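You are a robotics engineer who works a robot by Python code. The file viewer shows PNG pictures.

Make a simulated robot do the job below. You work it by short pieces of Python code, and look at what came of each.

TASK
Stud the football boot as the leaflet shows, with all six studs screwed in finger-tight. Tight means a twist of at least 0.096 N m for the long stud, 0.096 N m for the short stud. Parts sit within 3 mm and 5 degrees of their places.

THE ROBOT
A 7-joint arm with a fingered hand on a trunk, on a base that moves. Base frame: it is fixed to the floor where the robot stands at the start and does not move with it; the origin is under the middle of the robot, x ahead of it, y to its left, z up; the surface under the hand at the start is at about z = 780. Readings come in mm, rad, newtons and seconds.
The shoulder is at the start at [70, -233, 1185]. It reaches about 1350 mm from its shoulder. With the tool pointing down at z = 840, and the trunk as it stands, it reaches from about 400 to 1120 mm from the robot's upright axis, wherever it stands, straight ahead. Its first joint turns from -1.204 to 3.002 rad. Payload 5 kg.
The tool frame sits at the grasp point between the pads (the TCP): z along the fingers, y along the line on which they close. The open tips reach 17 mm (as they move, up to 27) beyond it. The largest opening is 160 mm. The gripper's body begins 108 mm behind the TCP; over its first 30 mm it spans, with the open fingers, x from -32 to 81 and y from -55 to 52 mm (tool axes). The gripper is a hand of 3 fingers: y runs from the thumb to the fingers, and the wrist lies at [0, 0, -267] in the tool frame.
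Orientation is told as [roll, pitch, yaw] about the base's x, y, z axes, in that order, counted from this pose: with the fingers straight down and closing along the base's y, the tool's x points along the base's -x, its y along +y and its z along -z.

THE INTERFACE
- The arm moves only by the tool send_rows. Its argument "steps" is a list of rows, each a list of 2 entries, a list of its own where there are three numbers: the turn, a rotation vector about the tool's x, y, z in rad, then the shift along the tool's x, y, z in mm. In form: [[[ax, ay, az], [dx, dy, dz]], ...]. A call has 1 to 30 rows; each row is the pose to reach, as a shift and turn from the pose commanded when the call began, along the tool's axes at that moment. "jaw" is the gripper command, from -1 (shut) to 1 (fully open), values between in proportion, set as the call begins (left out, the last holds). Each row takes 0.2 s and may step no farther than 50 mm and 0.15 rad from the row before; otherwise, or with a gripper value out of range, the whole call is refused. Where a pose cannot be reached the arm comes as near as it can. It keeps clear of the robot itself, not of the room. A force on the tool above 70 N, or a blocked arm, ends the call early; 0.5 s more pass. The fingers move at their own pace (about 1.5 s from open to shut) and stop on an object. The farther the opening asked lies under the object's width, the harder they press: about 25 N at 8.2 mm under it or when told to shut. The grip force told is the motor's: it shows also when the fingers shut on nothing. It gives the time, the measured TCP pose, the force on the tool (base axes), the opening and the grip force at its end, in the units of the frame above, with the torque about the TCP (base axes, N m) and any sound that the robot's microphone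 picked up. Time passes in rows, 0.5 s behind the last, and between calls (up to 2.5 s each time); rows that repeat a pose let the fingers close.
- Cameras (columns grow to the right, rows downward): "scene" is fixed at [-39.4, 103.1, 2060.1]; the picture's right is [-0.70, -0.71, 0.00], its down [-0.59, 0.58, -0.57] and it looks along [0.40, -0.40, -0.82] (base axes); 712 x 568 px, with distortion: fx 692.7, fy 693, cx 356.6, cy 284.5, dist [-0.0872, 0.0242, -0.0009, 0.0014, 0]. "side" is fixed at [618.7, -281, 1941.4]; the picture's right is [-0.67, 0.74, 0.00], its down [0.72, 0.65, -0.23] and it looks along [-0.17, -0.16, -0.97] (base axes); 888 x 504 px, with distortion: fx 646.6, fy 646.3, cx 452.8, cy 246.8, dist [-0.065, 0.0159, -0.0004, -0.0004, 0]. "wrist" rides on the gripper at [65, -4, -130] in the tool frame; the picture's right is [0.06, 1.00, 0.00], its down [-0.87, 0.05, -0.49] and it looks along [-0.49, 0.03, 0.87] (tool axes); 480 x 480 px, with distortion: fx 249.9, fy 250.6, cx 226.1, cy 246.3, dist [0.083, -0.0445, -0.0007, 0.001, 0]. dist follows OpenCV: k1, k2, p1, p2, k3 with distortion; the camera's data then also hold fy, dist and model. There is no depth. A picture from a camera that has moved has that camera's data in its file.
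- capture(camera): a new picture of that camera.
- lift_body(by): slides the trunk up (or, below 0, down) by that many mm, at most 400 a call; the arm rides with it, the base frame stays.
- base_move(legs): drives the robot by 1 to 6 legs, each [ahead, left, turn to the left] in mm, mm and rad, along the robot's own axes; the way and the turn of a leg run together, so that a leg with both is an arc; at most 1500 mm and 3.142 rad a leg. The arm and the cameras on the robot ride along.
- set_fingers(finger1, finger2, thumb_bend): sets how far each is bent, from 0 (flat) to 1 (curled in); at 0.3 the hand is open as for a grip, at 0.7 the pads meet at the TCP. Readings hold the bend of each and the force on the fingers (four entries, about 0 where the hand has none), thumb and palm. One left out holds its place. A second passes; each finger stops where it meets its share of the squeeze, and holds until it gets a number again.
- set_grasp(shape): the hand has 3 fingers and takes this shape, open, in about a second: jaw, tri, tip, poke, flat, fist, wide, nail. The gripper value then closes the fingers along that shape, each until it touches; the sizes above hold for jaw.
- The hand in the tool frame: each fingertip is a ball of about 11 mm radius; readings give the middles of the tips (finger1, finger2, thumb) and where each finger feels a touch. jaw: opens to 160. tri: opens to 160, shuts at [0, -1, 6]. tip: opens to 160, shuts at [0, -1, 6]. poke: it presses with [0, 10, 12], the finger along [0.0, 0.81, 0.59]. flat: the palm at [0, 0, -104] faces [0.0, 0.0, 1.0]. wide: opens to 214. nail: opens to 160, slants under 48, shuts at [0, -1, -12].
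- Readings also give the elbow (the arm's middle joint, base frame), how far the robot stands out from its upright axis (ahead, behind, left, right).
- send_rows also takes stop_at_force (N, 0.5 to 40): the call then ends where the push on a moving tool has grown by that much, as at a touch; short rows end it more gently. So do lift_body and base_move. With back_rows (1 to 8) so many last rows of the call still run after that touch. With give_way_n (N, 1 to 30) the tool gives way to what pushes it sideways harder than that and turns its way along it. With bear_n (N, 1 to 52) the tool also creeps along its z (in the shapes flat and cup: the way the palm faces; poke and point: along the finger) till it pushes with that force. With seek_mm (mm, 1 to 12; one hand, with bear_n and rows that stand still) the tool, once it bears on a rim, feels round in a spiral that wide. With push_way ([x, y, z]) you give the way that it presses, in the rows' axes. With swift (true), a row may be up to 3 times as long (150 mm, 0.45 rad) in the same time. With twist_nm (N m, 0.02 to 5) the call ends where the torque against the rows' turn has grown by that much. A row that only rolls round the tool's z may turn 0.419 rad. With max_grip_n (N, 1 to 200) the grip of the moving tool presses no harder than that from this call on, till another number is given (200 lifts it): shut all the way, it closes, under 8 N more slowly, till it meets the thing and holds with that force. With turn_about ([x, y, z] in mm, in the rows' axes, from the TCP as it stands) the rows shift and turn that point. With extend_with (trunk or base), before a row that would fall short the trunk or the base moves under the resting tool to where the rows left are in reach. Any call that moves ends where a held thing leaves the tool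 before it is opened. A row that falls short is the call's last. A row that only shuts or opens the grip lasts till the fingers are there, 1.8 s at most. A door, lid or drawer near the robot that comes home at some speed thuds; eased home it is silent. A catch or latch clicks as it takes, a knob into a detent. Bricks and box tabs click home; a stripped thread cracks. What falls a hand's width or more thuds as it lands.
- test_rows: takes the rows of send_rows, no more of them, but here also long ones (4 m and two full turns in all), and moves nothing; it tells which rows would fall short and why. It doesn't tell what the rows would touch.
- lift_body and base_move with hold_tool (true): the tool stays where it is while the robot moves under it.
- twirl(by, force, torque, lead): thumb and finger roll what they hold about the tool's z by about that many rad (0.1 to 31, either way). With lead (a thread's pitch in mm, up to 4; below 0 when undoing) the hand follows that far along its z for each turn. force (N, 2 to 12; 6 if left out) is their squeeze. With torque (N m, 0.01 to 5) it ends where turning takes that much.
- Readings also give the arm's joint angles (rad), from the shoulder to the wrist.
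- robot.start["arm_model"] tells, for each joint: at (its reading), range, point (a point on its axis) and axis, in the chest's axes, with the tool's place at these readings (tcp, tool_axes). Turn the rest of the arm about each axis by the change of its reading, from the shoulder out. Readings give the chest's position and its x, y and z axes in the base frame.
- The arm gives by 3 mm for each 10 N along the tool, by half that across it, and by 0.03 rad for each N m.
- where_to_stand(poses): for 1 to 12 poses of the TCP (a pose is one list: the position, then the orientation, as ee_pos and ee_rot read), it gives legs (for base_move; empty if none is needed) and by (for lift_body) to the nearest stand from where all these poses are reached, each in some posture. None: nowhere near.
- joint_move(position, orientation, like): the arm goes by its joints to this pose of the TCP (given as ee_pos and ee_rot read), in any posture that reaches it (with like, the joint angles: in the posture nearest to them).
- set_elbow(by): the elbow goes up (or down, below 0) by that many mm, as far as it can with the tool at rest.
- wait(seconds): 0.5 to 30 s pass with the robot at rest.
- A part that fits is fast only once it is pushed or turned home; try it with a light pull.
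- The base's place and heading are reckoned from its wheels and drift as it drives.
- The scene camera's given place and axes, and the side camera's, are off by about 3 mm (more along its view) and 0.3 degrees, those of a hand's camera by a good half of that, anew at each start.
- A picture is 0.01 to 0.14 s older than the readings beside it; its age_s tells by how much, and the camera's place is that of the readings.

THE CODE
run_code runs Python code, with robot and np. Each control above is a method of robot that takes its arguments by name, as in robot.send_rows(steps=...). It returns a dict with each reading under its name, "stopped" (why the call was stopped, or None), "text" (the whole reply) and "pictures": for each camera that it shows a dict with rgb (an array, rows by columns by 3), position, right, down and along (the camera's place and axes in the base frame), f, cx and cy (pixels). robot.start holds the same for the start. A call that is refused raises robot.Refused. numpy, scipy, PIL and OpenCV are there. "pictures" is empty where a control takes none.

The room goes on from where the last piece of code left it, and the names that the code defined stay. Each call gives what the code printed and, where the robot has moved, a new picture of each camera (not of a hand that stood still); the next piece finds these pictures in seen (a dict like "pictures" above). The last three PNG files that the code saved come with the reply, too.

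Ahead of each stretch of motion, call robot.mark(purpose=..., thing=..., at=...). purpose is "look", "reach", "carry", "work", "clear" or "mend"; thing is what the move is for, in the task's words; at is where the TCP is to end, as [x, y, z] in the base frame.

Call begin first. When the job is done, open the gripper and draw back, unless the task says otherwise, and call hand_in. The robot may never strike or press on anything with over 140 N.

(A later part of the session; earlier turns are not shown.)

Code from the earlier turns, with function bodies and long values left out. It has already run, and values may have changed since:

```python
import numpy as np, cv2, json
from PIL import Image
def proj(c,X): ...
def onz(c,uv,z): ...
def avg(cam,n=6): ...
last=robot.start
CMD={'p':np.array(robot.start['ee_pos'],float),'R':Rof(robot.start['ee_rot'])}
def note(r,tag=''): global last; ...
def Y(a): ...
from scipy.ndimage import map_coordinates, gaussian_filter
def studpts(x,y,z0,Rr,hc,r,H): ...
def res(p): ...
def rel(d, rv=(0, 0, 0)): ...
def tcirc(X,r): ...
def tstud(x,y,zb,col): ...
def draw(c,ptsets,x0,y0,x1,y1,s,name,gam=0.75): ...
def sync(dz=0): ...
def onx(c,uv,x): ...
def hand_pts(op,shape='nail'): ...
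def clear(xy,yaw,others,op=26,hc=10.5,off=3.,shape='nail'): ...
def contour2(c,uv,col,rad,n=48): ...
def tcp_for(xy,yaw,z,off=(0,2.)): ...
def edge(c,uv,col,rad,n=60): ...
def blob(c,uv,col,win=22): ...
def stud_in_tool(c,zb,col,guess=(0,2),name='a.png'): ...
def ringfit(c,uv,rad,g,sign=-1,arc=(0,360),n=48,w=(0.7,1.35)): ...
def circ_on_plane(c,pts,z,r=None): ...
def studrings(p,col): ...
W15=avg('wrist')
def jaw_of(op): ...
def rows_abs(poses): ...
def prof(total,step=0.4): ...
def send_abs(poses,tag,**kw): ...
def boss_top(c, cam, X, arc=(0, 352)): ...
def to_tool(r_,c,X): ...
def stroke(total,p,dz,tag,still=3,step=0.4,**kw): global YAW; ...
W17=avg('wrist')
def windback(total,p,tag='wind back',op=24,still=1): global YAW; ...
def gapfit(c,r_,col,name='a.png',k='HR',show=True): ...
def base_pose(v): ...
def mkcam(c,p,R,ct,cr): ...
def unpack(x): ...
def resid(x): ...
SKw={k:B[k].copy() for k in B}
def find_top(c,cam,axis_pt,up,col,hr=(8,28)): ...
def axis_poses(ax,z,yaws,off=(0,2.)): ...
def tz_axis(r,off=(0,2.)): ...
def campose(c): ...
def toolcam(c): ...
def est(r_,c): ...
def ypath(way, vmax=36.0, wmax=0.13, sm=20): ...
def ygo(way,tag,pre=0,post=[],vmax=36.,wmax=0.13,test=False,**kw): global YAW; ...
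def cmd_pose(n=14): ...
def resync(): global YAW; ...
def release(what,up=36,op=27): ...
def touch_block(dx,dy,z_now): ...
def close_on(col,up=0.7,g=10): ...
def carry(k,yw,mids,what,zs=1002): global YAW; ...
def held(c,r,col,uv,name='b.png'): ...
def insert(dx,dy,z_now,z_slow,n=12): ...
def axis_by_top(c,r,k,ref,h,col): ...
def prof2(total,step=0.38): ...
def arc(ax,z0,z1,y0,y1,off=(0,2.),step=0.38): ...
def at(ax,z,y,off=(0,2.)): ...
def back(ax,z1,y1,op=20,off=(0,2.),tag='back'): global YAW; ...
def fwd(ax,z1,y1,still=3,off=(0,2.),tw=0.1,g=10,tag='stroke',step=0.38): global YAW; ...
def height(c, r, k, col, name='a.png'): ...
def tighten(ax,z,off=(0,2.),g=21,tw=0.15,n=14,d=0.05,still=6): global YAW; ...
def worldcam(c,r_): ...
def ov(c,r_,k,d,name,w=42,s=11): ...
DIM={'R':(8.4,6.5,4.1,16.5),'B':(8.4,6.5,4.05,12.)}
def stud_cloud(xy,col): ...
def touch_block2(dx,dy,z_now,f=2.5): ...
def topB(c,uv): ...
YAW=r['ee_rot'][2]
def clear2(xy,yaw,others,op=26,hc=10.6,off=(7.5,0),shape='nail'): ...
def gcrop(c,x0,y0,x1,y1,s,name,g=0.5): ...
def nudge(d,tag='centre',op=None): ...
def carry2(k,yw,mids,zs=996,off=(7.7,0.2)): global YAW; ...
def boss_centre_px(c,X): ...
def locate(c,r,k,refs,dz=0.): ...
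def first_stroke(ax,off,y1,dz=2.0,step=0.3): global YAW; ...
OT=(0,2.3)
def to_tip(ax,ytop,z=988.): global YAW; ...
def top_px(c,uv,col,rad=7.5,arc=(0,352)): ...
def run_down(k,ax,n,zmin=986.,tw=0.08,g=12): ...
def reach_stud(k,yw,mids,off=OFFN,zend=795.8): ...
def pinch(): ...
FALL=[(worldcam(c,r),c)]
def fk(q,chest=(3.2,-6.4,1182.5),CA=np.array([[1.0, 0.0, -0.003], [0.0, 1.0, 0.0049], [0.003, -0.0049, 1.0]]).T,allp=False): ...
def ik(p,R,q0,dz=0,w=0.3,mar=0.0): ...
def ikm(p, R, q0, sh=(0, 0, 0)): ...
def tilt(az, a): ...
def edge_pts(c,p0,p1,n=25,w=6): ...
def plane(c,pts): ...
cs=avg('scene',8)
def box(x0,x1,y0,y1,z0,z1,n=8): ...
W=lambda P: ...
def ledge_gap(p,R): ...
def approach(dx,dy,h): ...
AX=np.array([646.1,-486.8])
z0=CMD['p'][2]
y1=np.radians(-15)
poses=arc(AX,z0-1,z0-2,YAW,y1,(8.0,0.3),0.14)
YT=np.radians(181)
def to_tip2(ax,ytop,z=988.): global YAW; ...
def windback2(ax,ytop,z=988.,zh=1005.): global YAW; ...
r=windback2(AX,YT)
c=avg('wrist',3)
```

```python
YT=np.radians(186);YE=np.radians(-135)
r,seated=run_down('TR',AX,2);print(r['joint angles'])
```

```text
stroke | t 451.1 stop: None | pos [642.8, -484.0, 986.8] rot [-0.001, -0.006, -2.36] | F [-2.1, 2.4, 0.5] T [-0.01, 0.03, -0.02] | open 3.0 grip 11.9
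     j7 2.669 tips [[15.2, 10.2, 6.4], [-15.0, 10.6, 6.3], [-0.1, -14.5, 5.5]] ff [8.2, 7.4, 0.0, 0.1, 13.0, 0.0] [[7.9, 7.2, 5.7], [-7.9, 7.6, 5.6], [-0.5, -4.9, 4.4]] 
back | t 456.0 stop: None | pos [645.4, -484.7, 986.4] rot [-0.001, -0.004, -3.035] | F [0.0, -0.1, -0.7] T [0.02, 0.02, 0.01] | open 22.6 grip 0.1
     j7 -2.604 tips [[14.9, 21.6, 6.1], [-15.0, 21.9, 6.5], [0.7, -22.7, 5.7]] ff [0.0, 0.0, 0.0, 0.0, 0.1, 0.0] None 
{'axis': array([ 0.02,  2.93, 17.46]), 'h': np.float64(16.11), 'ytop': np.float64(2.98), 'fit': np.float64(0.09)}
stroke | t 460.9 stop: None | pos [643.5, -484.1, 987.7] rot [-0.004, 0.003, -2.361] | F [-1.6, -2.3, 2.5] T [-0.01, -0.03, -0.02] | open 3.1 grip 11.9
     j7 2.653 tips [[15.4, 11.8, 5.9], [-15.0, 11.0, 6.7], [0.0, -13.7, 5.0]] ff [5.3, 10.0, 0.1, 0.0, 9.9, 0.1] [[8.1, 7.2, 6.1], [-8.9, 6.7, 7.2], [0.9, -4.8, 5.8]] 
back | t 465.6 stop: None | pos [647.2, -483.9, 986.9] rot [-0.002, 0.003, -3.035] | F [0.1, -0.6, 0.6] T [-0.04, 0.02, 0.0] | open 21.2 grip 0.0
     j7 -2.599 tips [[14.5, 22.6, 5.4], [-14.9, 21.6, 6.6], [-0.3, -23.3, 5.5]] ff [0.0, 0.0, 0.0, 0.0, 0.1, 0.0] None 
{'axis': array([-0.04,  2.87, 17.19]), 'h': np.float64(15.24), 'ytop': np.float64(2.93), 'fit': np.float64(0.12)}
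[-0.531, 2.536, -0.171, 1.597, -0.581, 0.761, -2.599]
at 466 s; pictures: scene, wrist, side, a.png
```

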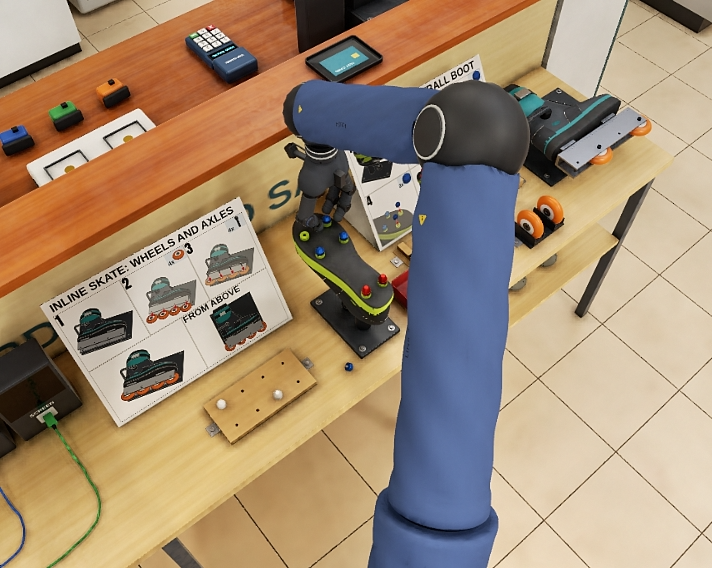

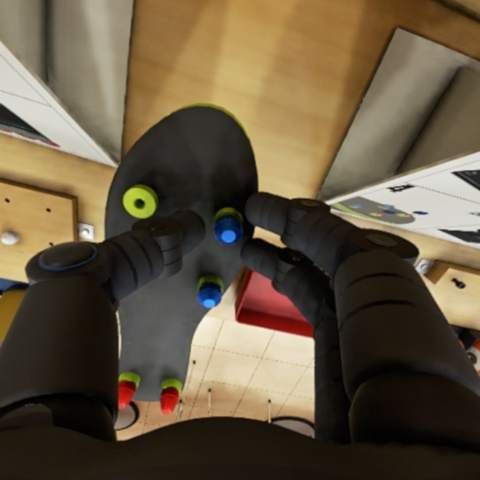

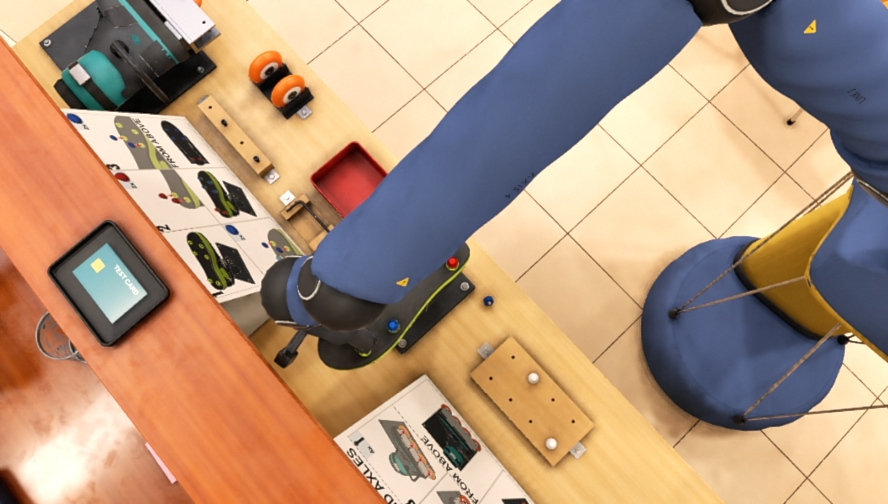

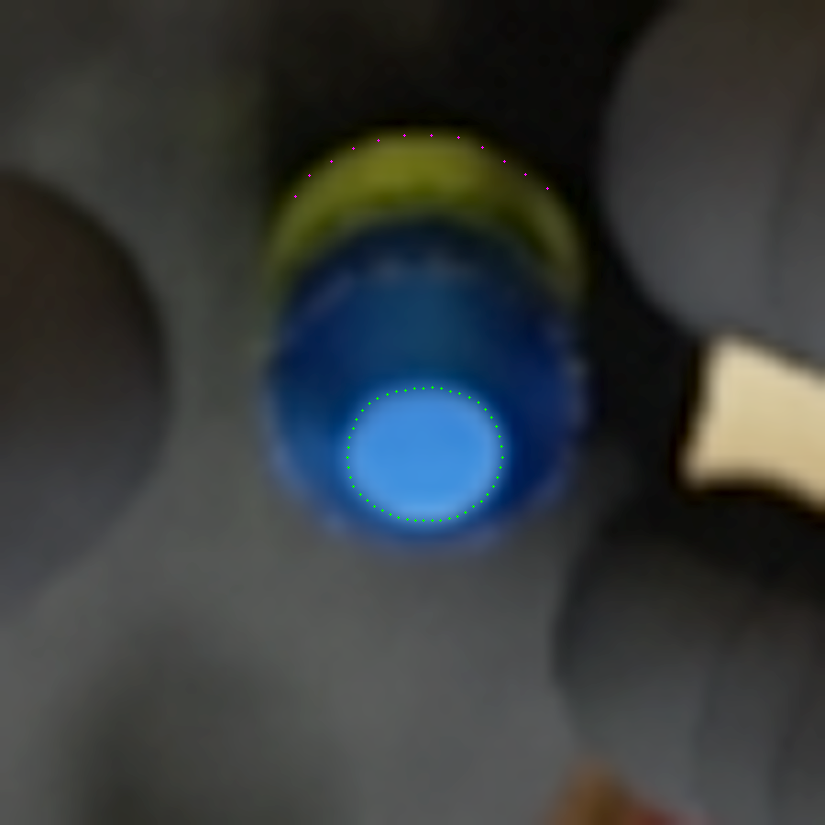

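```python
r,seated=run_down('TR',AX,3);print(seated,np.degrees(YAW),tz_axis(r,OT),r['joint angles'])
```

```text
stroke | t 470.2 stop: None | pos [643.2, -484.6, 986.3] rot [-0.003, -0.004, -2.362] | F [-4.7, 4.5, -0.4] T [0.08, 0.08, 0.03] | open 2.7 grip 12.1
     j7 2.651 tips [[14.1, 11.8, 5.2], [-15.0, 11.1, 5.5], [-0.1, -14.3, 6.4]] ff [7.0, 7.5, 0.0, 0.1, 15.0, 0.0] [[7.6, 8.1, 4.8], [-7.5, 8.5, 6.0], [0.0, -5.6, 5.9]] 
back | t 475.6 stop: None | pos [645.7, -483.9, 985.5] rot [0.001, 0.0, -3.033] | F [0.7, -0.6, -0.3] T [-0.01, 0.01, -0.01] | open 22.7 grip 0.2
     j7 -2.601 tips [[15.4, 21.9, 5.9], [-15.1, 21.5, 5.5], [-0.3, -23.8, 4.9]] ff [0.0, 0.1, 0.1, 0.0, 0.0, 0.1] None 
{'axis': array([ 0.53,  2.9 , 16.4 ]), 'h': np.float64(14.6), 'ytop': np.float64(3.05), 'fit': np.float64(0.1)}
stroke | t 480.6 stop: None | pos [645.1, -483.1, 986.0] rot [-0.005, -0.002, -2.353] | F [-1.7, 0.6, 0.6] T [0.0, 0.03, 0.08] | open 5.1 grip 11.8
     j7 2.646 tips [[14.7, 8.0, 4.9], [-15.1, 13.5, 7.3], [-0.4, -13.5, 3.8]] ff [7.4, 7.3, 0.0, 0.0, 8.8, 0.1] [[6.8, 6.3, 5.5], [-7.7, 8.9, 6.7], [0.2, -4.9, 6.1]] 
back | t 485.3 stop: None | pos [646.8, -484.5, 986.0] rot [-0.003, -0.001, -3.036] | F [0.6, 0.5, 0.1] T [-0.02, -0.02, 0.0] | open 21.2 grip 0.1
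     j7 -2.601 tips [[14.5, 22.1, 5.8], [-15.3, 21.0, 5.3], [0.0, -22.8, 5.0]] ff [0.0, 0.1, 0.1, 0.1, 0.0, 0.0] None 
{'axis': array([ 0.08,  3.79, 16.47]), 'h': np.float64(14.14), 'ytop': np.float64(3.74), 'fit': np.float64(0.11)}
stroke | t 488.6 stop: stopped in row 9: the torque grew by the amount asked; the commanded pose is now the measured one | pos [652.7, -487.3, 986.6] rot [-0.009, -0.003, 1.442] | F [7.5, -0.9, -0.5] T [-0.06, -0.03, -0.02] | open 3.0 grip 12.0
     j7 -1.026 tips [[14.8, 1.6, 1.1], [-14.0, 13.4, 6.8], [-0.1, -12.6, 5.5]] ff [10.8, 10.2, 0.0, 0.0, 9.8, 0.1] [[8.4, 5.4, 8.3], [-7.7, 10.2, 5.9], [0.5, -3.3, 5.7]] 
stopped in row 9: the torque grew by the amount asked; the commanded pose is now the measured one 95.75914726689535
True 95.75914726689535 -0.019836792971320284 [-0.564, 2.307, 0.169, 1.534, -1.04, 0.611, -1.026]
at 489 s; pictures: scene, wrist, side, a.png
```

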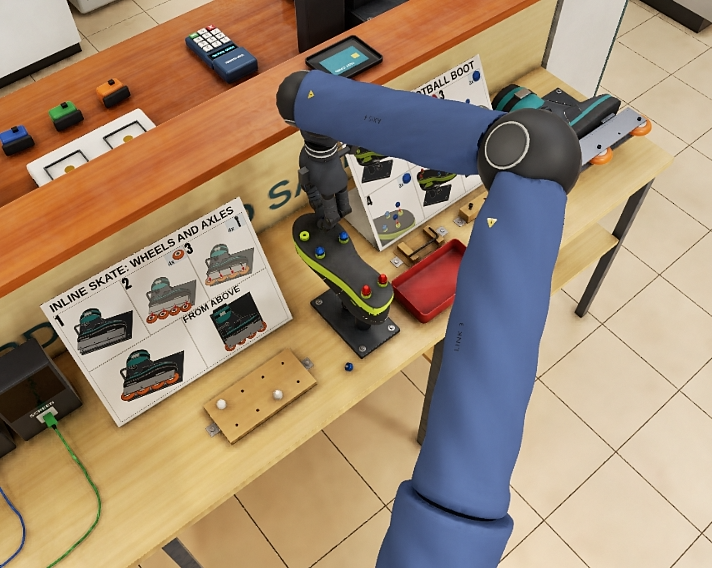

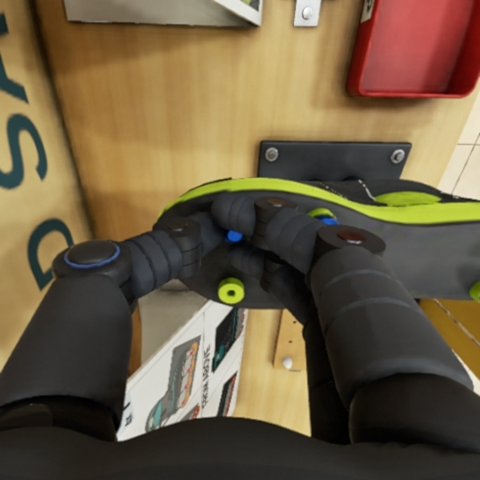

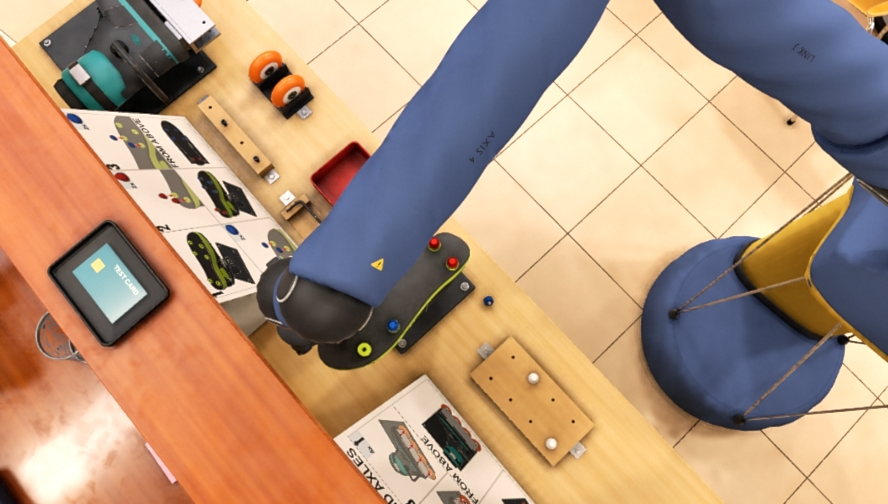

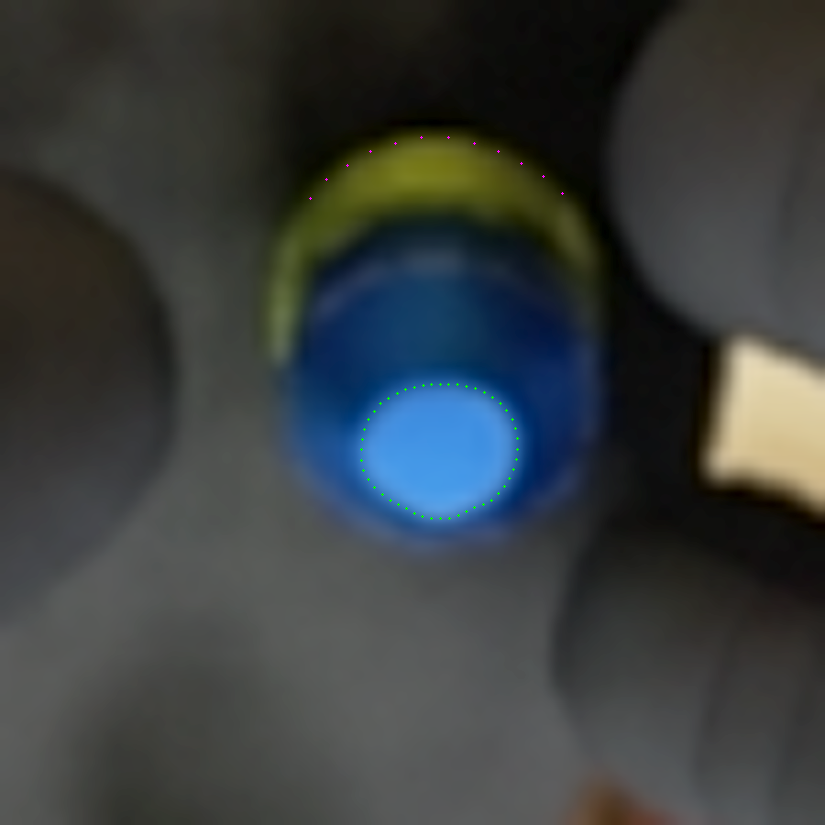

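```python
resync()
y=YAW
p0=CMD['p'].copy();q=at(AX,986.3,y,OT)[0]
r=send_abs([(p0,Y(y)),((p0+q)/2,Y(y)),(q,Y(y)),(q,Y(y))],'open and centre',jaw=jaw_of(22))
c=avg('wrist',4);print(height(c,r,'TR','B'))
```

```text
commanded [ 651.388 -487.774  986.471] [-0.012 -0.001  1.436] 0.28 14 measured [652.7, -487.3, 986.6] [-0.009, -0.003, 1.442]
open and centre | t 490.7 stop: None | pos [649.2, -486.0, 986.5] rot [-0.002, 0.006, 1.44] | F [-0.3, 0.1, -0.1] T [0.04, -0.02, 0.01] | open 23.0 grip 0.0
     j7 -1.023 tips [[14.9, 22.9, 6.6], [-14.9, 22.2, 5.8], [0.0, -22.4, 5.0]] ff [0.1, 0.0, 0.0, 0.0, 0.1, 0.0] None 
{'axis': array([ 0.53,  3.1 , 16.56]), 'h': np.float64(13.02), 'ytop': np.float64(3.12), 'fit': np.float64(0.08)}
at 491 s; pictures: scene, wrist, side, a.png
```

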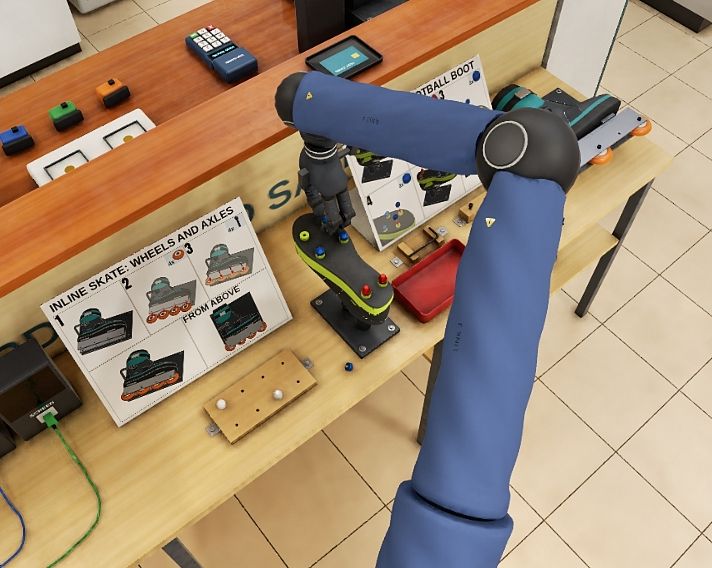

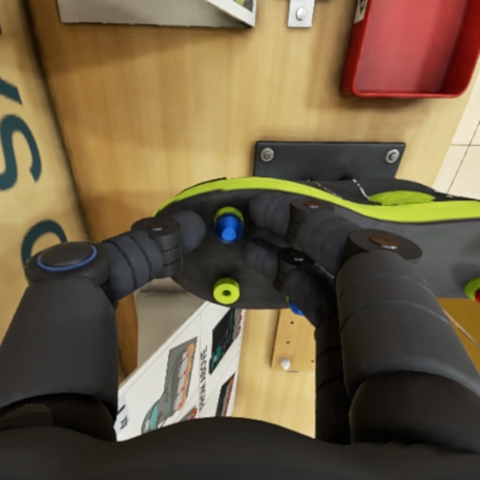

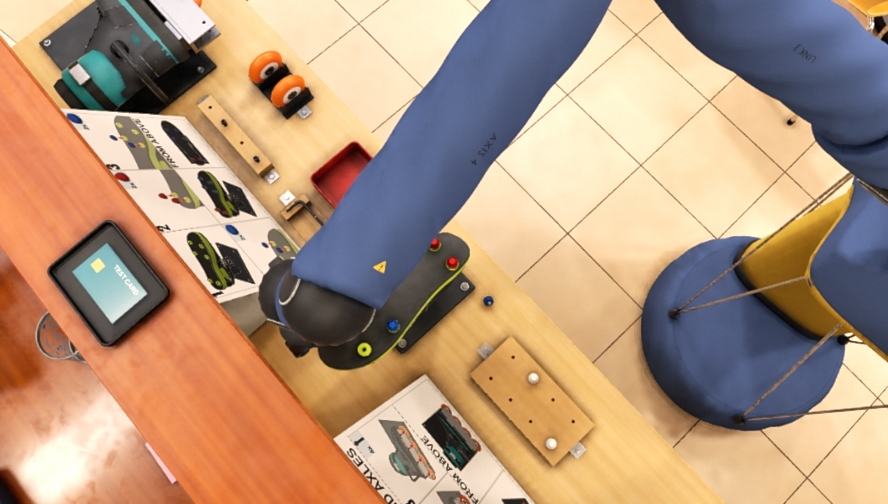

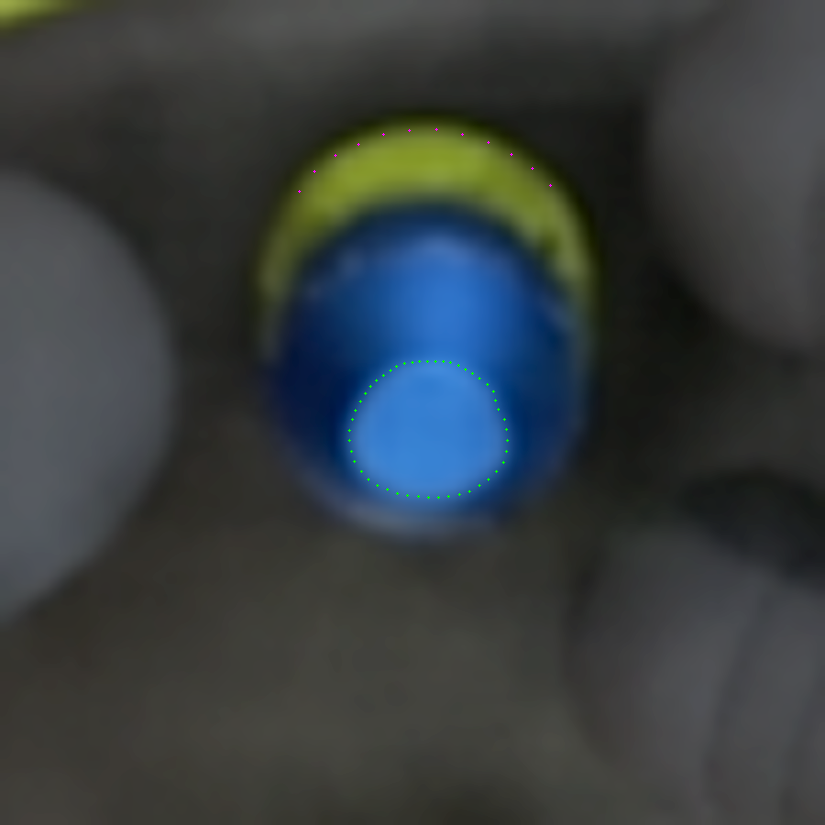

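```python
r=tighten(AX,985.8,off=OT,g=20,tw=0.15,n=16)
```

```text
firm grip | t 492.6 stop: None | pos [648.4, -486.6, 985.0] rot [-0.002, 0.004, 1.439] | F [1.2, 1.8, 0.0] T [0.03, -0.01, -0.02] | open 4.3 grip 13.9
     j7 -1.023 tips [[14.6, 12.5, 6.3], [-14.0, 9.4, 6.2], [-0.4, -16.1, 4.9]] ff [6.7, 6.1, 0.0, 0.0, 12.0, 0.1] [[7.7, 6.7, 6.1], [-6.8, 6.8, 5.4], [0.4, -6.6, 4.8]] 
tighten | t 494.7 stop: stopped in row 7: the torque grew by the amount asked; the commanded pose is now the measured one | pos [648.7, -488.6, 984.2] rot [0.003, 0.001, 1.13] | F [1.1, -1.2, 0.0] T [0.03, 0.02, 0.15] | open 3.8 grip 19.9
     j7 -0.74 tips [[15.1, 8.6, 6.0], [-15.1, 7.7, 6.1], [0.3, -14.9, 4.4]] ff [17.3, 9.1, 0.0, 0.0, 18.6, 0.0] [[9.1, 6.1, 6.9], [-7.5, 5.1, 6.2], [0.1, -6.4, 4.9]] 
   torque before -0.016 after 0.149 turned 0.283 stopped in row 7: the torque grew by the amount asked; the commanded pose is now the measured one
at 495 s; pictures: scene, wrist, side
```

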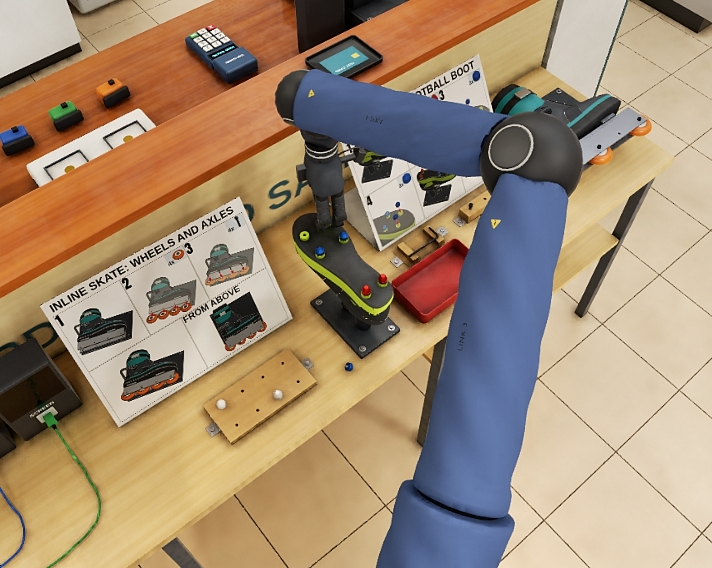

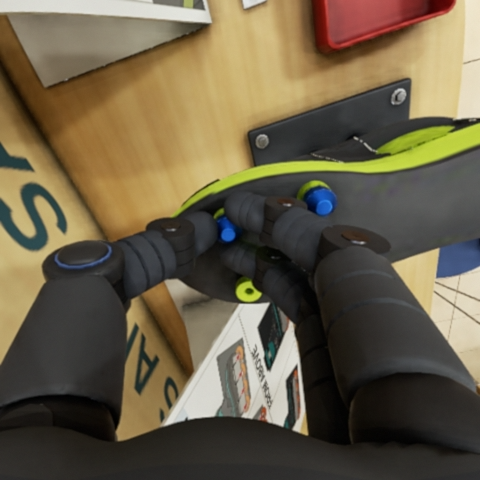

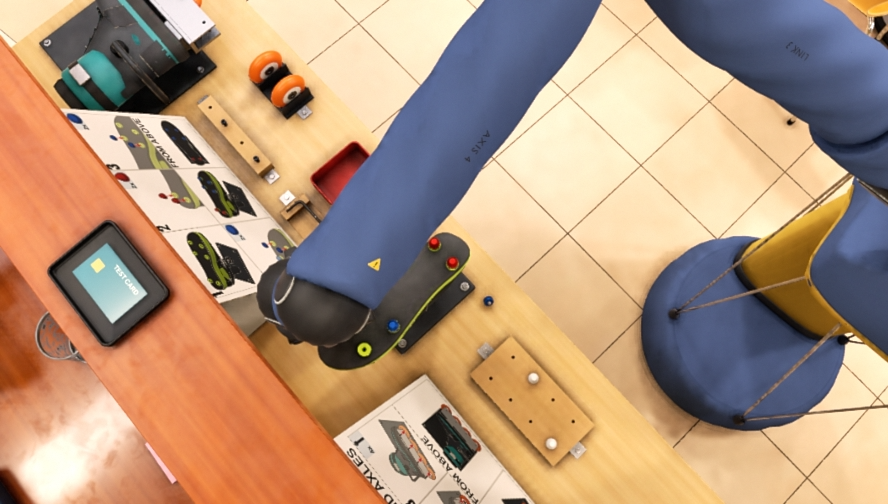

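```python
resync()
for k in ['W0','W1','W2','W3','W4','W5','W6','W7','W8','W9','W10','W11','W12','W13','W14','W15','W16','W17','W18','Wd']:
    c_=globals()[k]
    try: print(k,np.round(c_['position']),np.round(c_['along'],2),proj(c_,[470,-400,900]).round())
    except Exception as ex: print(k,type(c_))
for cw,c_ in FALL: print(np.round(cw['position']),np.round(cw['along'],2),proj(cw,[470,-400,900]).round(),proj(cw,[450,-352.5,788.5]).round())
```

```text
commanded [ 648.503 -487.903  985.074] [0.001 0.001 1.128] 0.27 14 measured [648.7, -488.6, 984.2] [0.003, 0.001, 1.13]
W0 [ 400. -656. 1273.] [ 0.49  0.03 -0.87] [[403. 170.]]
W1 [ 440. -453. 1196.] [ 0.49  0.03 -0.87] [[273. 139.]]
W2 [ 481. -260.  980.] [ 0.49  0.03 -0.87] [[338. 290.]]
W3 [ 482. -266.  943.] [ 0.49  0.03 -0.87] [[30948.  9225.]]
W4 [ 482. -266.  943.] [ 0.49  0.03 -0.87] [[31925.  9519.]]
W5 [ 482. -266.  943.] [ 0.49  0.03 -0.87] [[31937.  9528.]]
W6 [ 482. -264.  964.] [ 0.49  0.03 -0.87] [[2165.  956.]]
W7 [ 509. -206.  927.] [ 0.27 -0.41 -0.87] [[-35. 449.]]
W8 [ 510. -206.  923.] [ 0.28 -0.41 -0.87] [[ -6. 429.]]
W9 [ 510. -206.  924.] [ 0.28 -0.41 -0.87] [[-11. 430.]]
W10 [ 510. -207.  953.] [ 0.27 -0.41 -0.87] [[-70. 445.]]
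W11 [ 399. -468. 1132.] [ 0.49  0.03 -0.87] [[293. 195.]]
W12 [ 401. -464. 1111.] [ 0.49  0.03 -0.87] [[296. 201.]]
W13 [ 401. -466. 1106.] [ 0.49  0.03 -0.87] [[299. 203.]]
W14 [ 400. -466. 1106.] [ 0.49  0.03 -0.87] [[299. 203.]]
W15 [ 428. -405. 1110.] [ 0.26 -0.41 -0.87] [[280. 133.]]
W16 [ 514. -422. 1105.] [-0.38 -0.31 -0.87] [[165. 136.]]
W17 [ 478. -398. 1104.] [-0.1  -0.48 -0.87] [[216. 107.]]
W18 [ 515. -420. 1104.] [-0.38 -0.31 -0.87] [[166. 139.]]
Wd [ 531. -327. 1056.] [-0.23  0.44 -0.87] [[420.  10.]]
[ 606. -364. 1106.] [-0.05 -0.49 -0.87] [[ 60. 176.]] [[ 80. 108.]]
[ 533. -438. 1113.] [ 0.48  0.1  -0.87] [[305.  -6.]] [[328.  20.]]
[ 535. -439. 1147.] [ 0.48  0.1  -0.87] [[294.   9.]] [[317.  27.]]
[ 452. -230. 1147.] [ 0.48  0.1  -0.87] [[12. 76.]] [[121.  73.]]
at 495 s; pictures: scene, wrist, side
```

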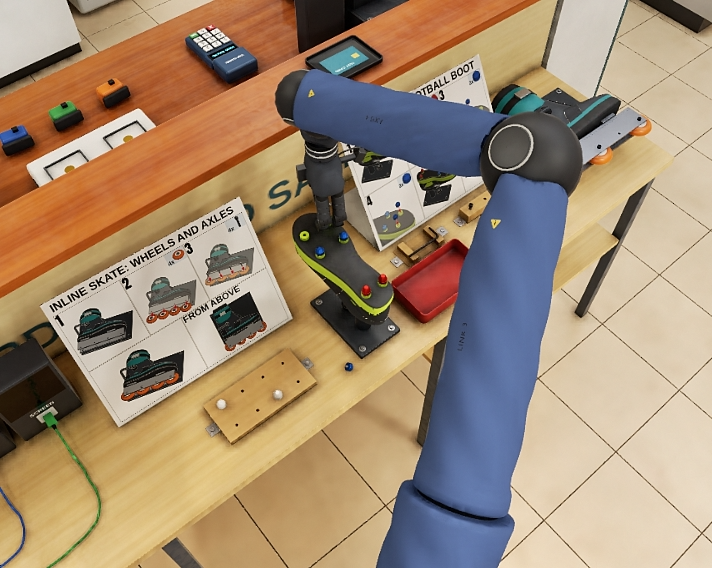

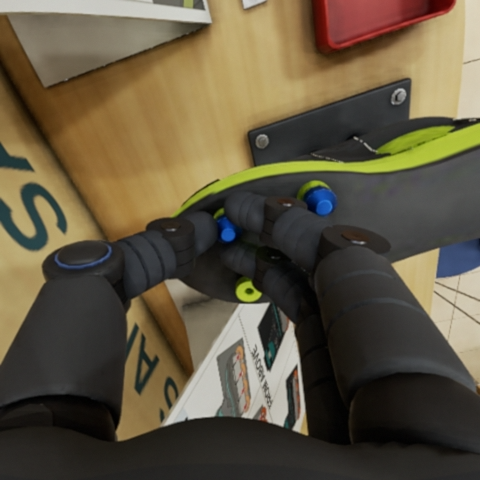

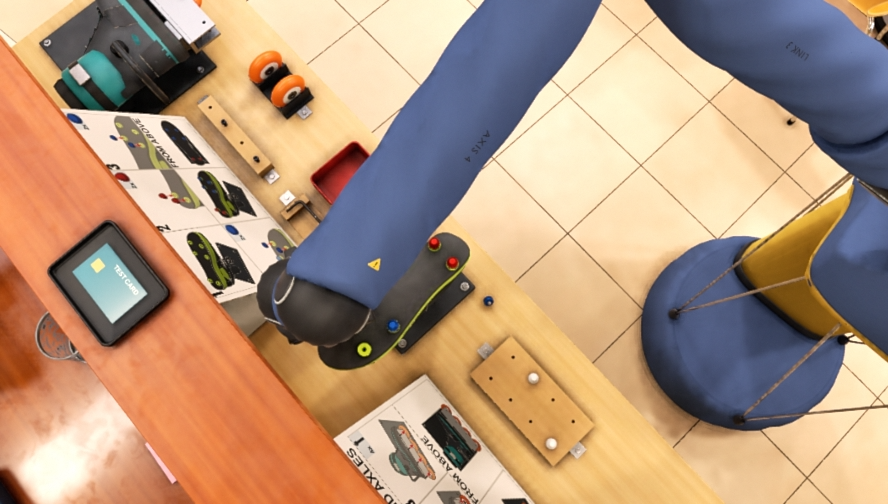

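```python
def grid_img(c_,z,xs,ys,name,s=2.4,box=(0,0,480,300)):
    x0,y0,x1,y1=box
    im=cv2.resize(c_['rgb'][y0:y1,x0:x1],None,fx=s,fy=s,interpolation=cv2.INTER_CUBIC);im=np.clip(255*(im/255.)**0.6,0,255).astype(np.uint8)
    f=lambda q:(int((q[0]-x0+.5)*s),int((q[1]-y0+.5)*s))
    for x in xs:
        P=proj(c_,[[x,y,z] for y in np.linspace(ys[0],ys[-1],12)])
        for a,b in zip(P[:-1],P[1:]): cv2.line(im,f(a),f(b),(255,0,255),1)
        cv2.putText(im,str(x),f(P[-1]),0,0.4,(0,0,255),1)
    for y in ys:
        P=proj(c_,[[x,y,z] for x in np.linspace(xs[0],xs[-1],12)])
        for a,b in zip(P[:-1],P[1:]): cv2.line(im,f(a),f(b),(0,255,255),1)
        cv2.putText(im,str(y),f(P[0]),0,0.4,(255,0,0),1)
    Image.fromarray(im).save(name)
grid_img(W17,950,range(420,581,20),range(-440,-379,10),'a.png')
grid_img(W15,950,range(420,581,20),range(-440,-379,10),'b.png')
gcrop(cs,280,200,420,380,6,'c.png',0.5)
```

```text
at 495 s; pictures: a.png, b.png, c.png
```

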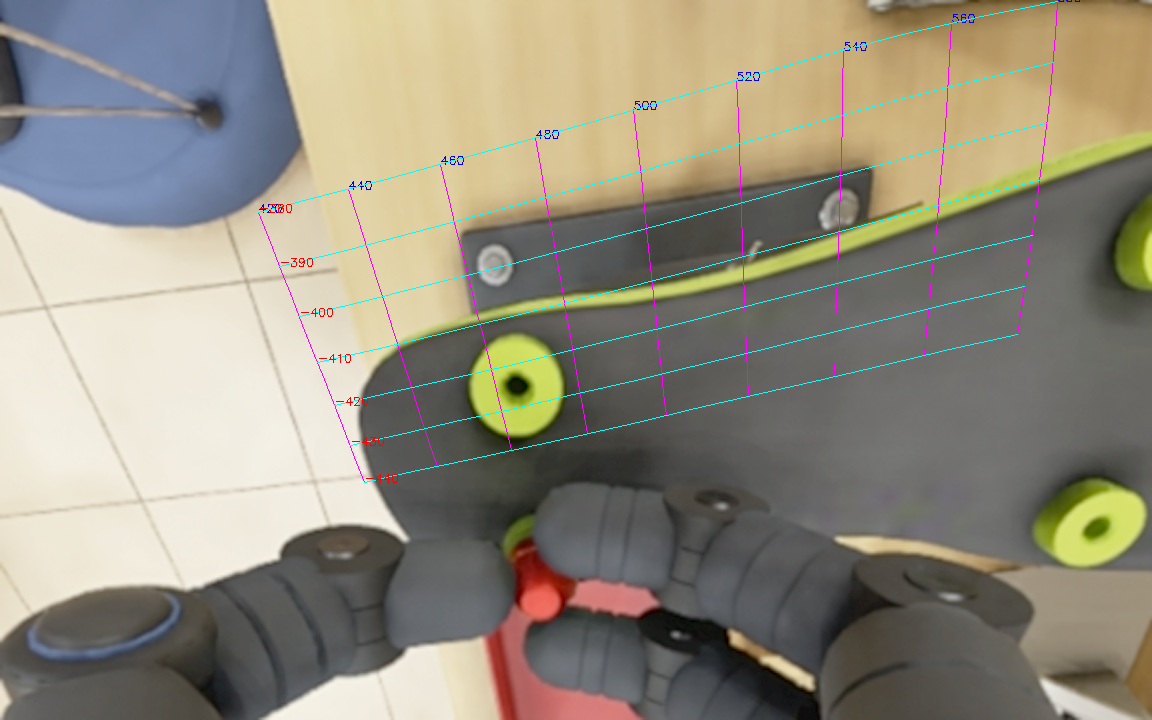

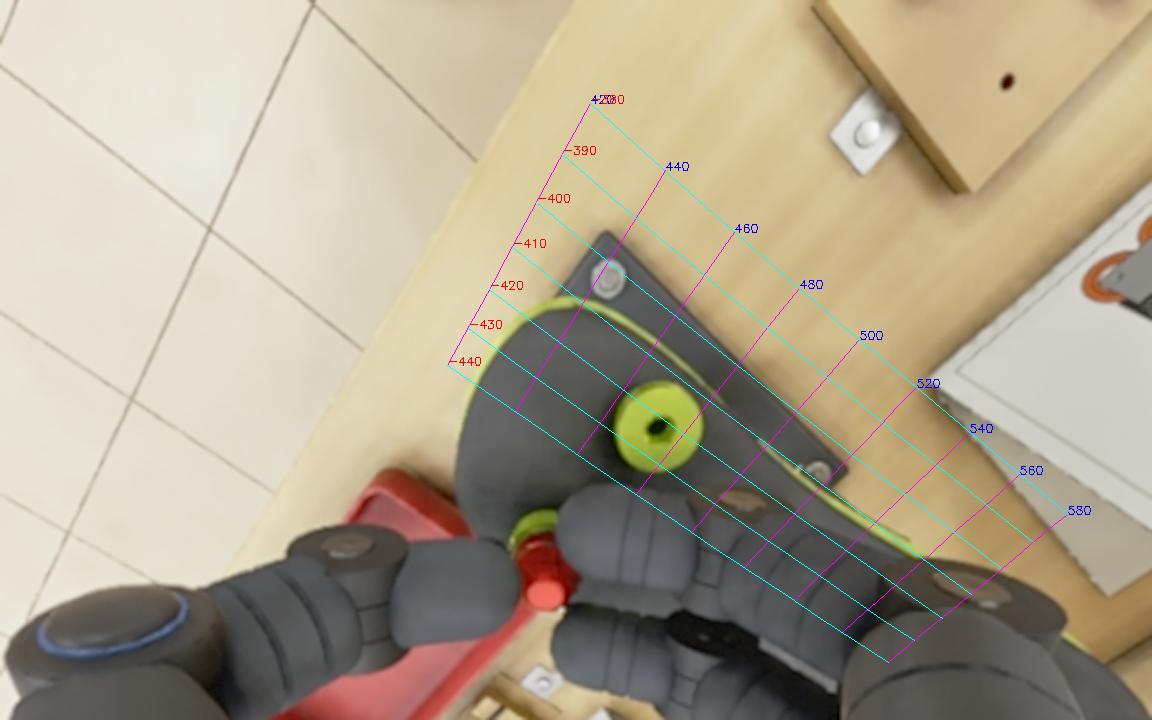

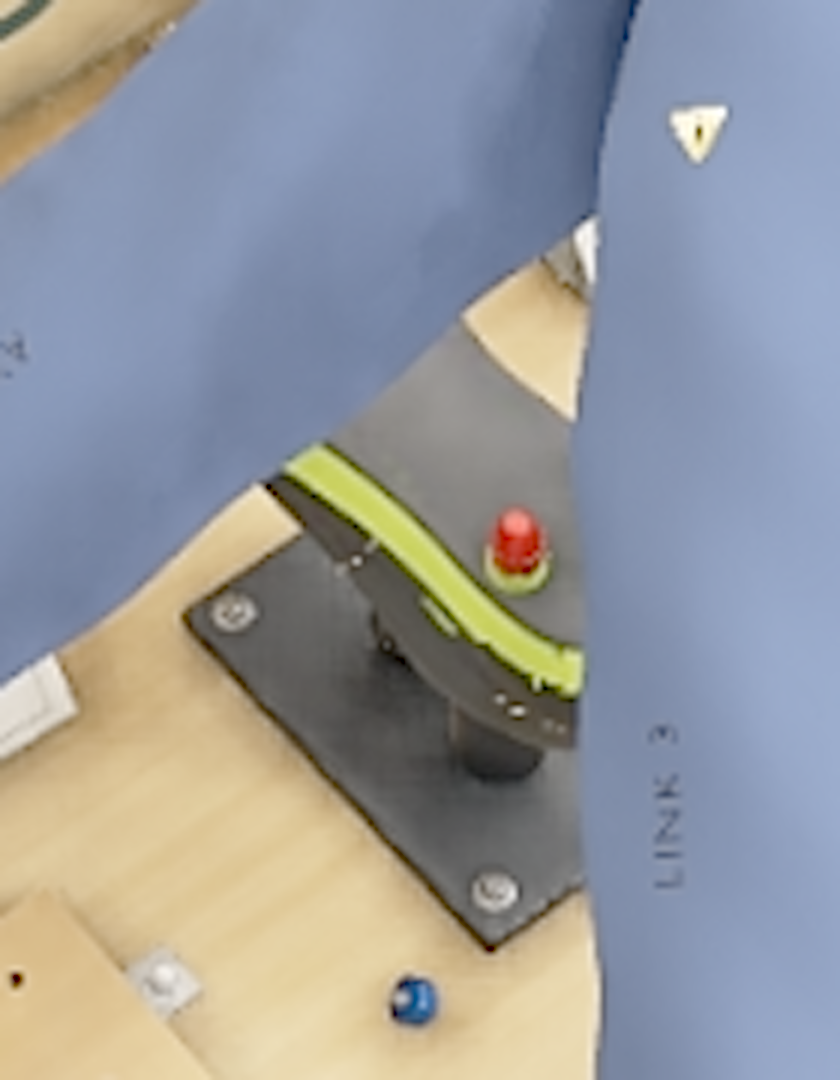

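```python
print(DIM)
PC=np.array([7.5,-0.3,-3.2])
def RT(yaw,b): return tilt(yaw+np.pi,b)@Y(yaw)
def pp(P,yaw,b,pc=None):
    R=RT(yaw,b);return np.array(P,float)-R@(PC if pc is None else pc),R
SH=np.array([-80.2,212,-1])
qn=np.array(last['joint angles'])
for nm,P,yws,bs in (('fall',[448,-354,788.7],[-117],[5,10,15]),('block',[530,-235,803],[-120,-90,-60,-30,0,30,60,90],[-38,-12,35,48])):
    for yw_ in yws:
        out=[]
        for b in bs:
            p,R=pp(P,np.radians(yw_),np.radians(b));qs=np.array([-.7,2.2,.5,2.2,-1.,.2,0.8-np.radians(yw_)])
            q,m=ikm(p,R,qs,SH);out.append(f'b{b}: m {m:.2f} j7 {q[6]:.2f}')
        print(nm,yw_,out)
```

```text
{'R': (8.4, 6.5, 4.1, 16.5), 'B': (8.4, 6.5, 4.05, 12.0)}
fall -117 ['b5: m 0.35 j7 2.77', 'b10: m 0.35 j7 2.84', 'b15: m 0.35 j7 2.90']
block -120 ['b-38: m 0.44 j7 2.62', 'b-12: m 0.40 j7 2.90', 'b35: m -0.07 j7 3.22', 'b48: m -0.24 j7 3.22']
block -90 ['b-38: m 0.35 j7 2.21', 'b-12: m 0.37 j7 2.37', 'b35: m -0.04 j7 2.93', 'b48: m -0.22 j7 3.08']
block -60 ['b-38: m 0.29 j7 1.83', 'b-12: m 0.35 j7 1.88', 'b35: m 0.07 j7 2.53', 'b48: m -0.15 j7 2.88']
block -30 ['b-38: m 0.12 j7 1.15', 'b-12: m 0.31 j7 1.38', 'b35: m 0.12 j7 1.76', 'b48: m 0.07 j7 2.11']
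block 0 ['b-38: m -0.01 j7 0.66', 'b-12: m 0.26 j7 0.90', 'b35: m 0.14 j7 0.71', 'b48: m 0.10 j7 0.26']
block 30 ['b-38: m -0.10 j7 0.33', 'b-12: m 0.23 j7 0.44', 'b35: m 0.27 j7 -0.02', 'b48: m 0.26 j7 -0.27']
block 60 ['b-38: m -0.12 j7 0.09', 'b-12: m 0.23 j7 -0.01', 'b35: m 0.42 j7 -0.46', 'b48: m 0.41 j7 -0.57']
block 90 ['b-38: m -0.10 j7 -0.15', 'b-12: m 0.25 j7 -0.48', 'b35: m 0.35 j7 -0.90', 'b48: m 0.35 j7 -0.91']
at 495 s; pictures: none, as the robot has not moved
```

```python
p=CMD['p'].copy();y=YAW;via=np.array([505,-315,1000.]);yv=np.radians(-35)
robot.mark(purpose="clear",thing="short blue stud in the toe socket",at=[505,-315,1000])
pre=[(p+[0,0,z],Y(y)) for z in (0,1,7)]
CMD['p']=p+[0,0,7];path=ypath([(p+[0,0,32],y),([590,-420,1022],np.radians(25)),([540,-350,1020],np.radians(-15)),(via,yv)],wmax=0.135);CMD['p']=p
poses=pre+path;print(len(poses),robot.test_rows(steps=rows_abs(poses))['text'],min(ledge_gap(*q) for q in poses));print(np.round([q[0] for q in poses]))
r=send_abs(poses,'release',jaw=jaw_of(36));YAW=yv
r=note(robot.set_grasp(shape='nail'),'nail')
c=avg('wrist',8);cw=worldcam(c,r);FALL.append((cw,c));u=proj(cw,[448,-354,788.5])[0].astype(int);print(u)
gcrop(c,u[0]-25,u[1]-25,u[0]+25,u[1]+25,16,'a.png',0.6)
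```

```text
19 every row is in reach
fingertips at the last pose, as now bent (base frame): [[498.0, -299.0, 994.0], [522.0, -317.0, 994.0], [496.0, -327.0, 996.0]] 98.38171636913292
[[ 649. -488.  985.]
 [ 649. -488.  986.]
 [ 649. -488.  992.]
 [ 648. -488. 1004.]
 [ 642. -481. 1018.]
 [ 631. -468. 1019.]
 [ 621. -456. 1019.]
 [ 610. -443. 1020.]
 [ 599. -431. 1021.]
 [ 589. -418. 1022.]
 [ 579. -405. 1022.]
 [ 570. -392. 1021.]
 [ 561. -380. 1021.]
 [ 552. -367. 1020.]
 [ 543. -354. 1020.]
 [ 531. -341. 1015.]
 [ 518. -328. 1008.]
 [ 509. -319. 1003.]
 [ 505. -315. 1000.]]
release | t 498.9 stop: None | pos [503.2, -314.3, 999.8] rot [0.001, 0.002, -0.611] | F [-0.6, 0.6, -0.3] T [0.02, 0.01, -0.01] | open 35.8 grip 0.0
     j7 1.382 tips [[15.3, 29.7, 6.2], [-14.4, 29.2, 6.2], [-0.1, -29.7, 5.4]] ff [0.1, 0.0, 0.0, 0.0, 0.0, 0.1] None 
nail | t 499.8 stop: None | pos [503.1, -314.3, 999.8] rot [0.002, 0.004, -0.608] | F [-0.2, 0.0, 0.4] T [0.04, -0.02, -0.03] | open 159.4 grip 0.1
[173 139]
at 500 s; pictures: scene, wrist, side, a.png
```

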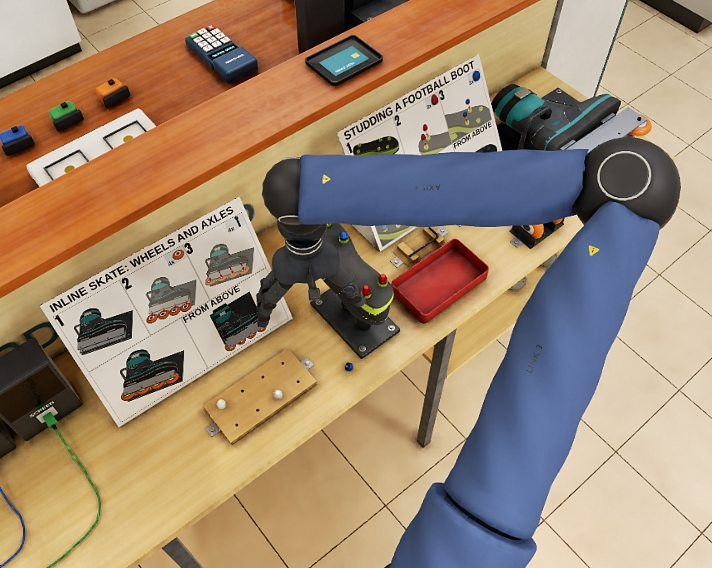

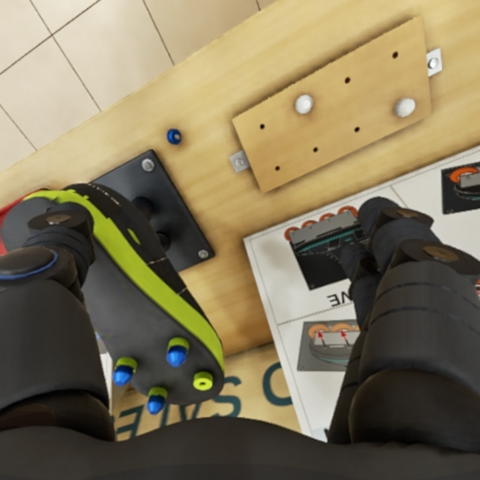

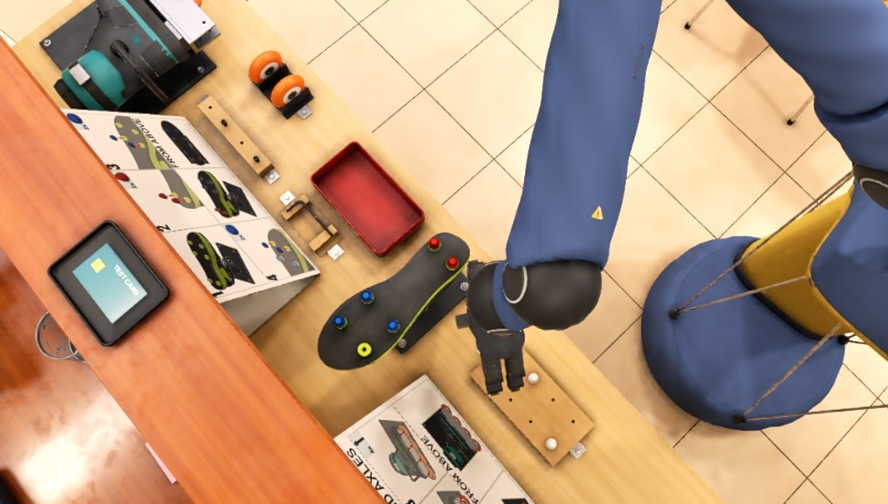

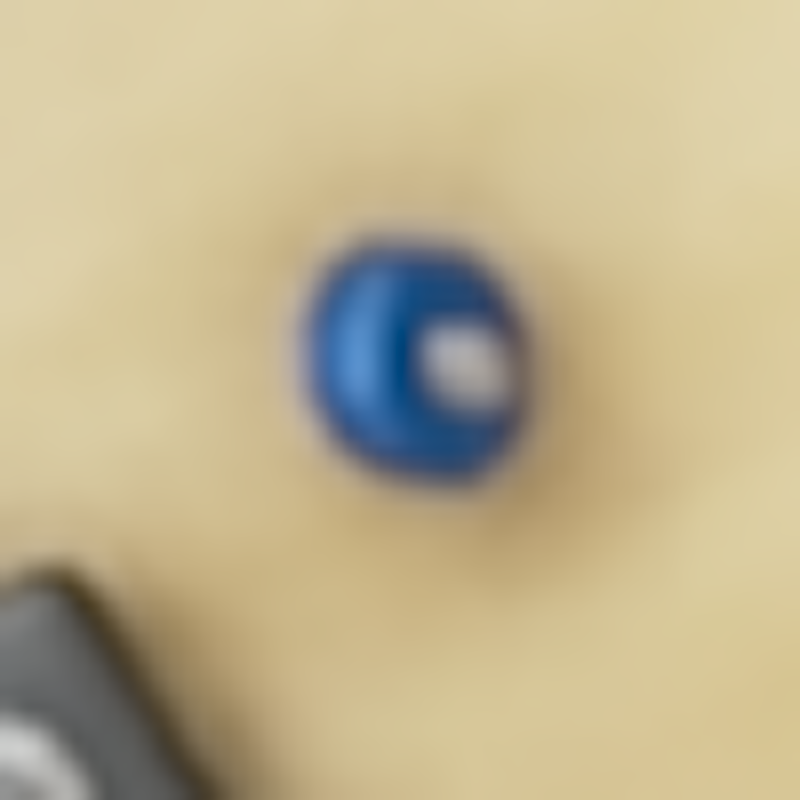

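```python
def axis_of(az,el): return np.array([np.cos(el)*np.cos(az),np.cos(el)*np.sin(az),np.sin(el)])
def ringA(C,a,r,n=36):
    u=np.cross(a,[0.01,0.02,1.]);u/=np.linalg.norm(u);v=np.cross(a,u);t=np.linspace(0,2*np.pi,n,endpoint=False)
    return C+r*(np.cos(t)[:,None]*u+np.sin(t)[:,None]*v)
def smodel(C,a,Rr=8.5,hc=6.5,H=12.3,L=6.):
    # C: centre of the collar, a: from the top toward the shank
    return dict(b=ringA(C+a*hc/2,a,Rr),u=ringA(C-a*hc/2,a,Rr),t=ringA(C+a*(hc/2-H),a,4.1),s=ringA(C+a*(hc/2+L),a,2.5),s0=ringA(C+a*(hc/2),a,2.5))
def sil(c,uv,rad,n=48,ch=0):
    g=c['fl'][...,ch];pts=[]
    for a in np.linspace(0,2*np.pi,n,endpoint=False):
        rr=np.arange(rad*0.7,rad*1.45,0.05);xs=uv[0]+rr*np.cos(a);ys=uv[1]+rr*np.sin(a)
        dv=np.convolve(np.gradient(map_coordinates(g,[ys,xs],order=3,mode='nearest')),np.ones(9)/9,'same');i=np.argmax(dv[5:-5])+5;pts.append((xs[i],ys[i]))
    return np.array(pts)
ims=[]
for cw,c_ in FALL:
    u=proj(cw,[449,-353,788.5])[0];uv,rad=blob(c_,u,'B',win=16);ui=uv.round().astype(int)
    x0,y0=ui[0]-16,max(0,ui[1]-16);im=cv2.resize(c_['fl'][y0:y0+32,x0:x0+32],None,fx=10,fy=10,interpolation=cv2.INTER_CUBIC);ims.append(np.clip(255*(np.clip(im,0,255)/255)**0.6,0,255).astype(np.uint8));print(x0,y0,uv,rad,onz(cw,uv,788.5))
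Image.fromarray(np.concatenate(ims,1)).save('a.png')
```

```text
64 92 [ 79.576 108.384] 7.506054213402069 [ 449.162 -352.927  788.5  ]
312 1 [328.27   17.008] 8.884866446580956 [ 447.671 -352.999  788.5  ]
302 9 [317.818  24.557] 7.817640190446719 [ 447.786 -352.902  788.5  ]
105 53 [120.811  68.892] 6.863662517577698 [ 445.859 -353.07   788.5  ]
156 120 [172.381 135.933] 5.781222885281108 [ 444.339 -353.12   788.5  ]
at 500 s; pictures: a.png
```

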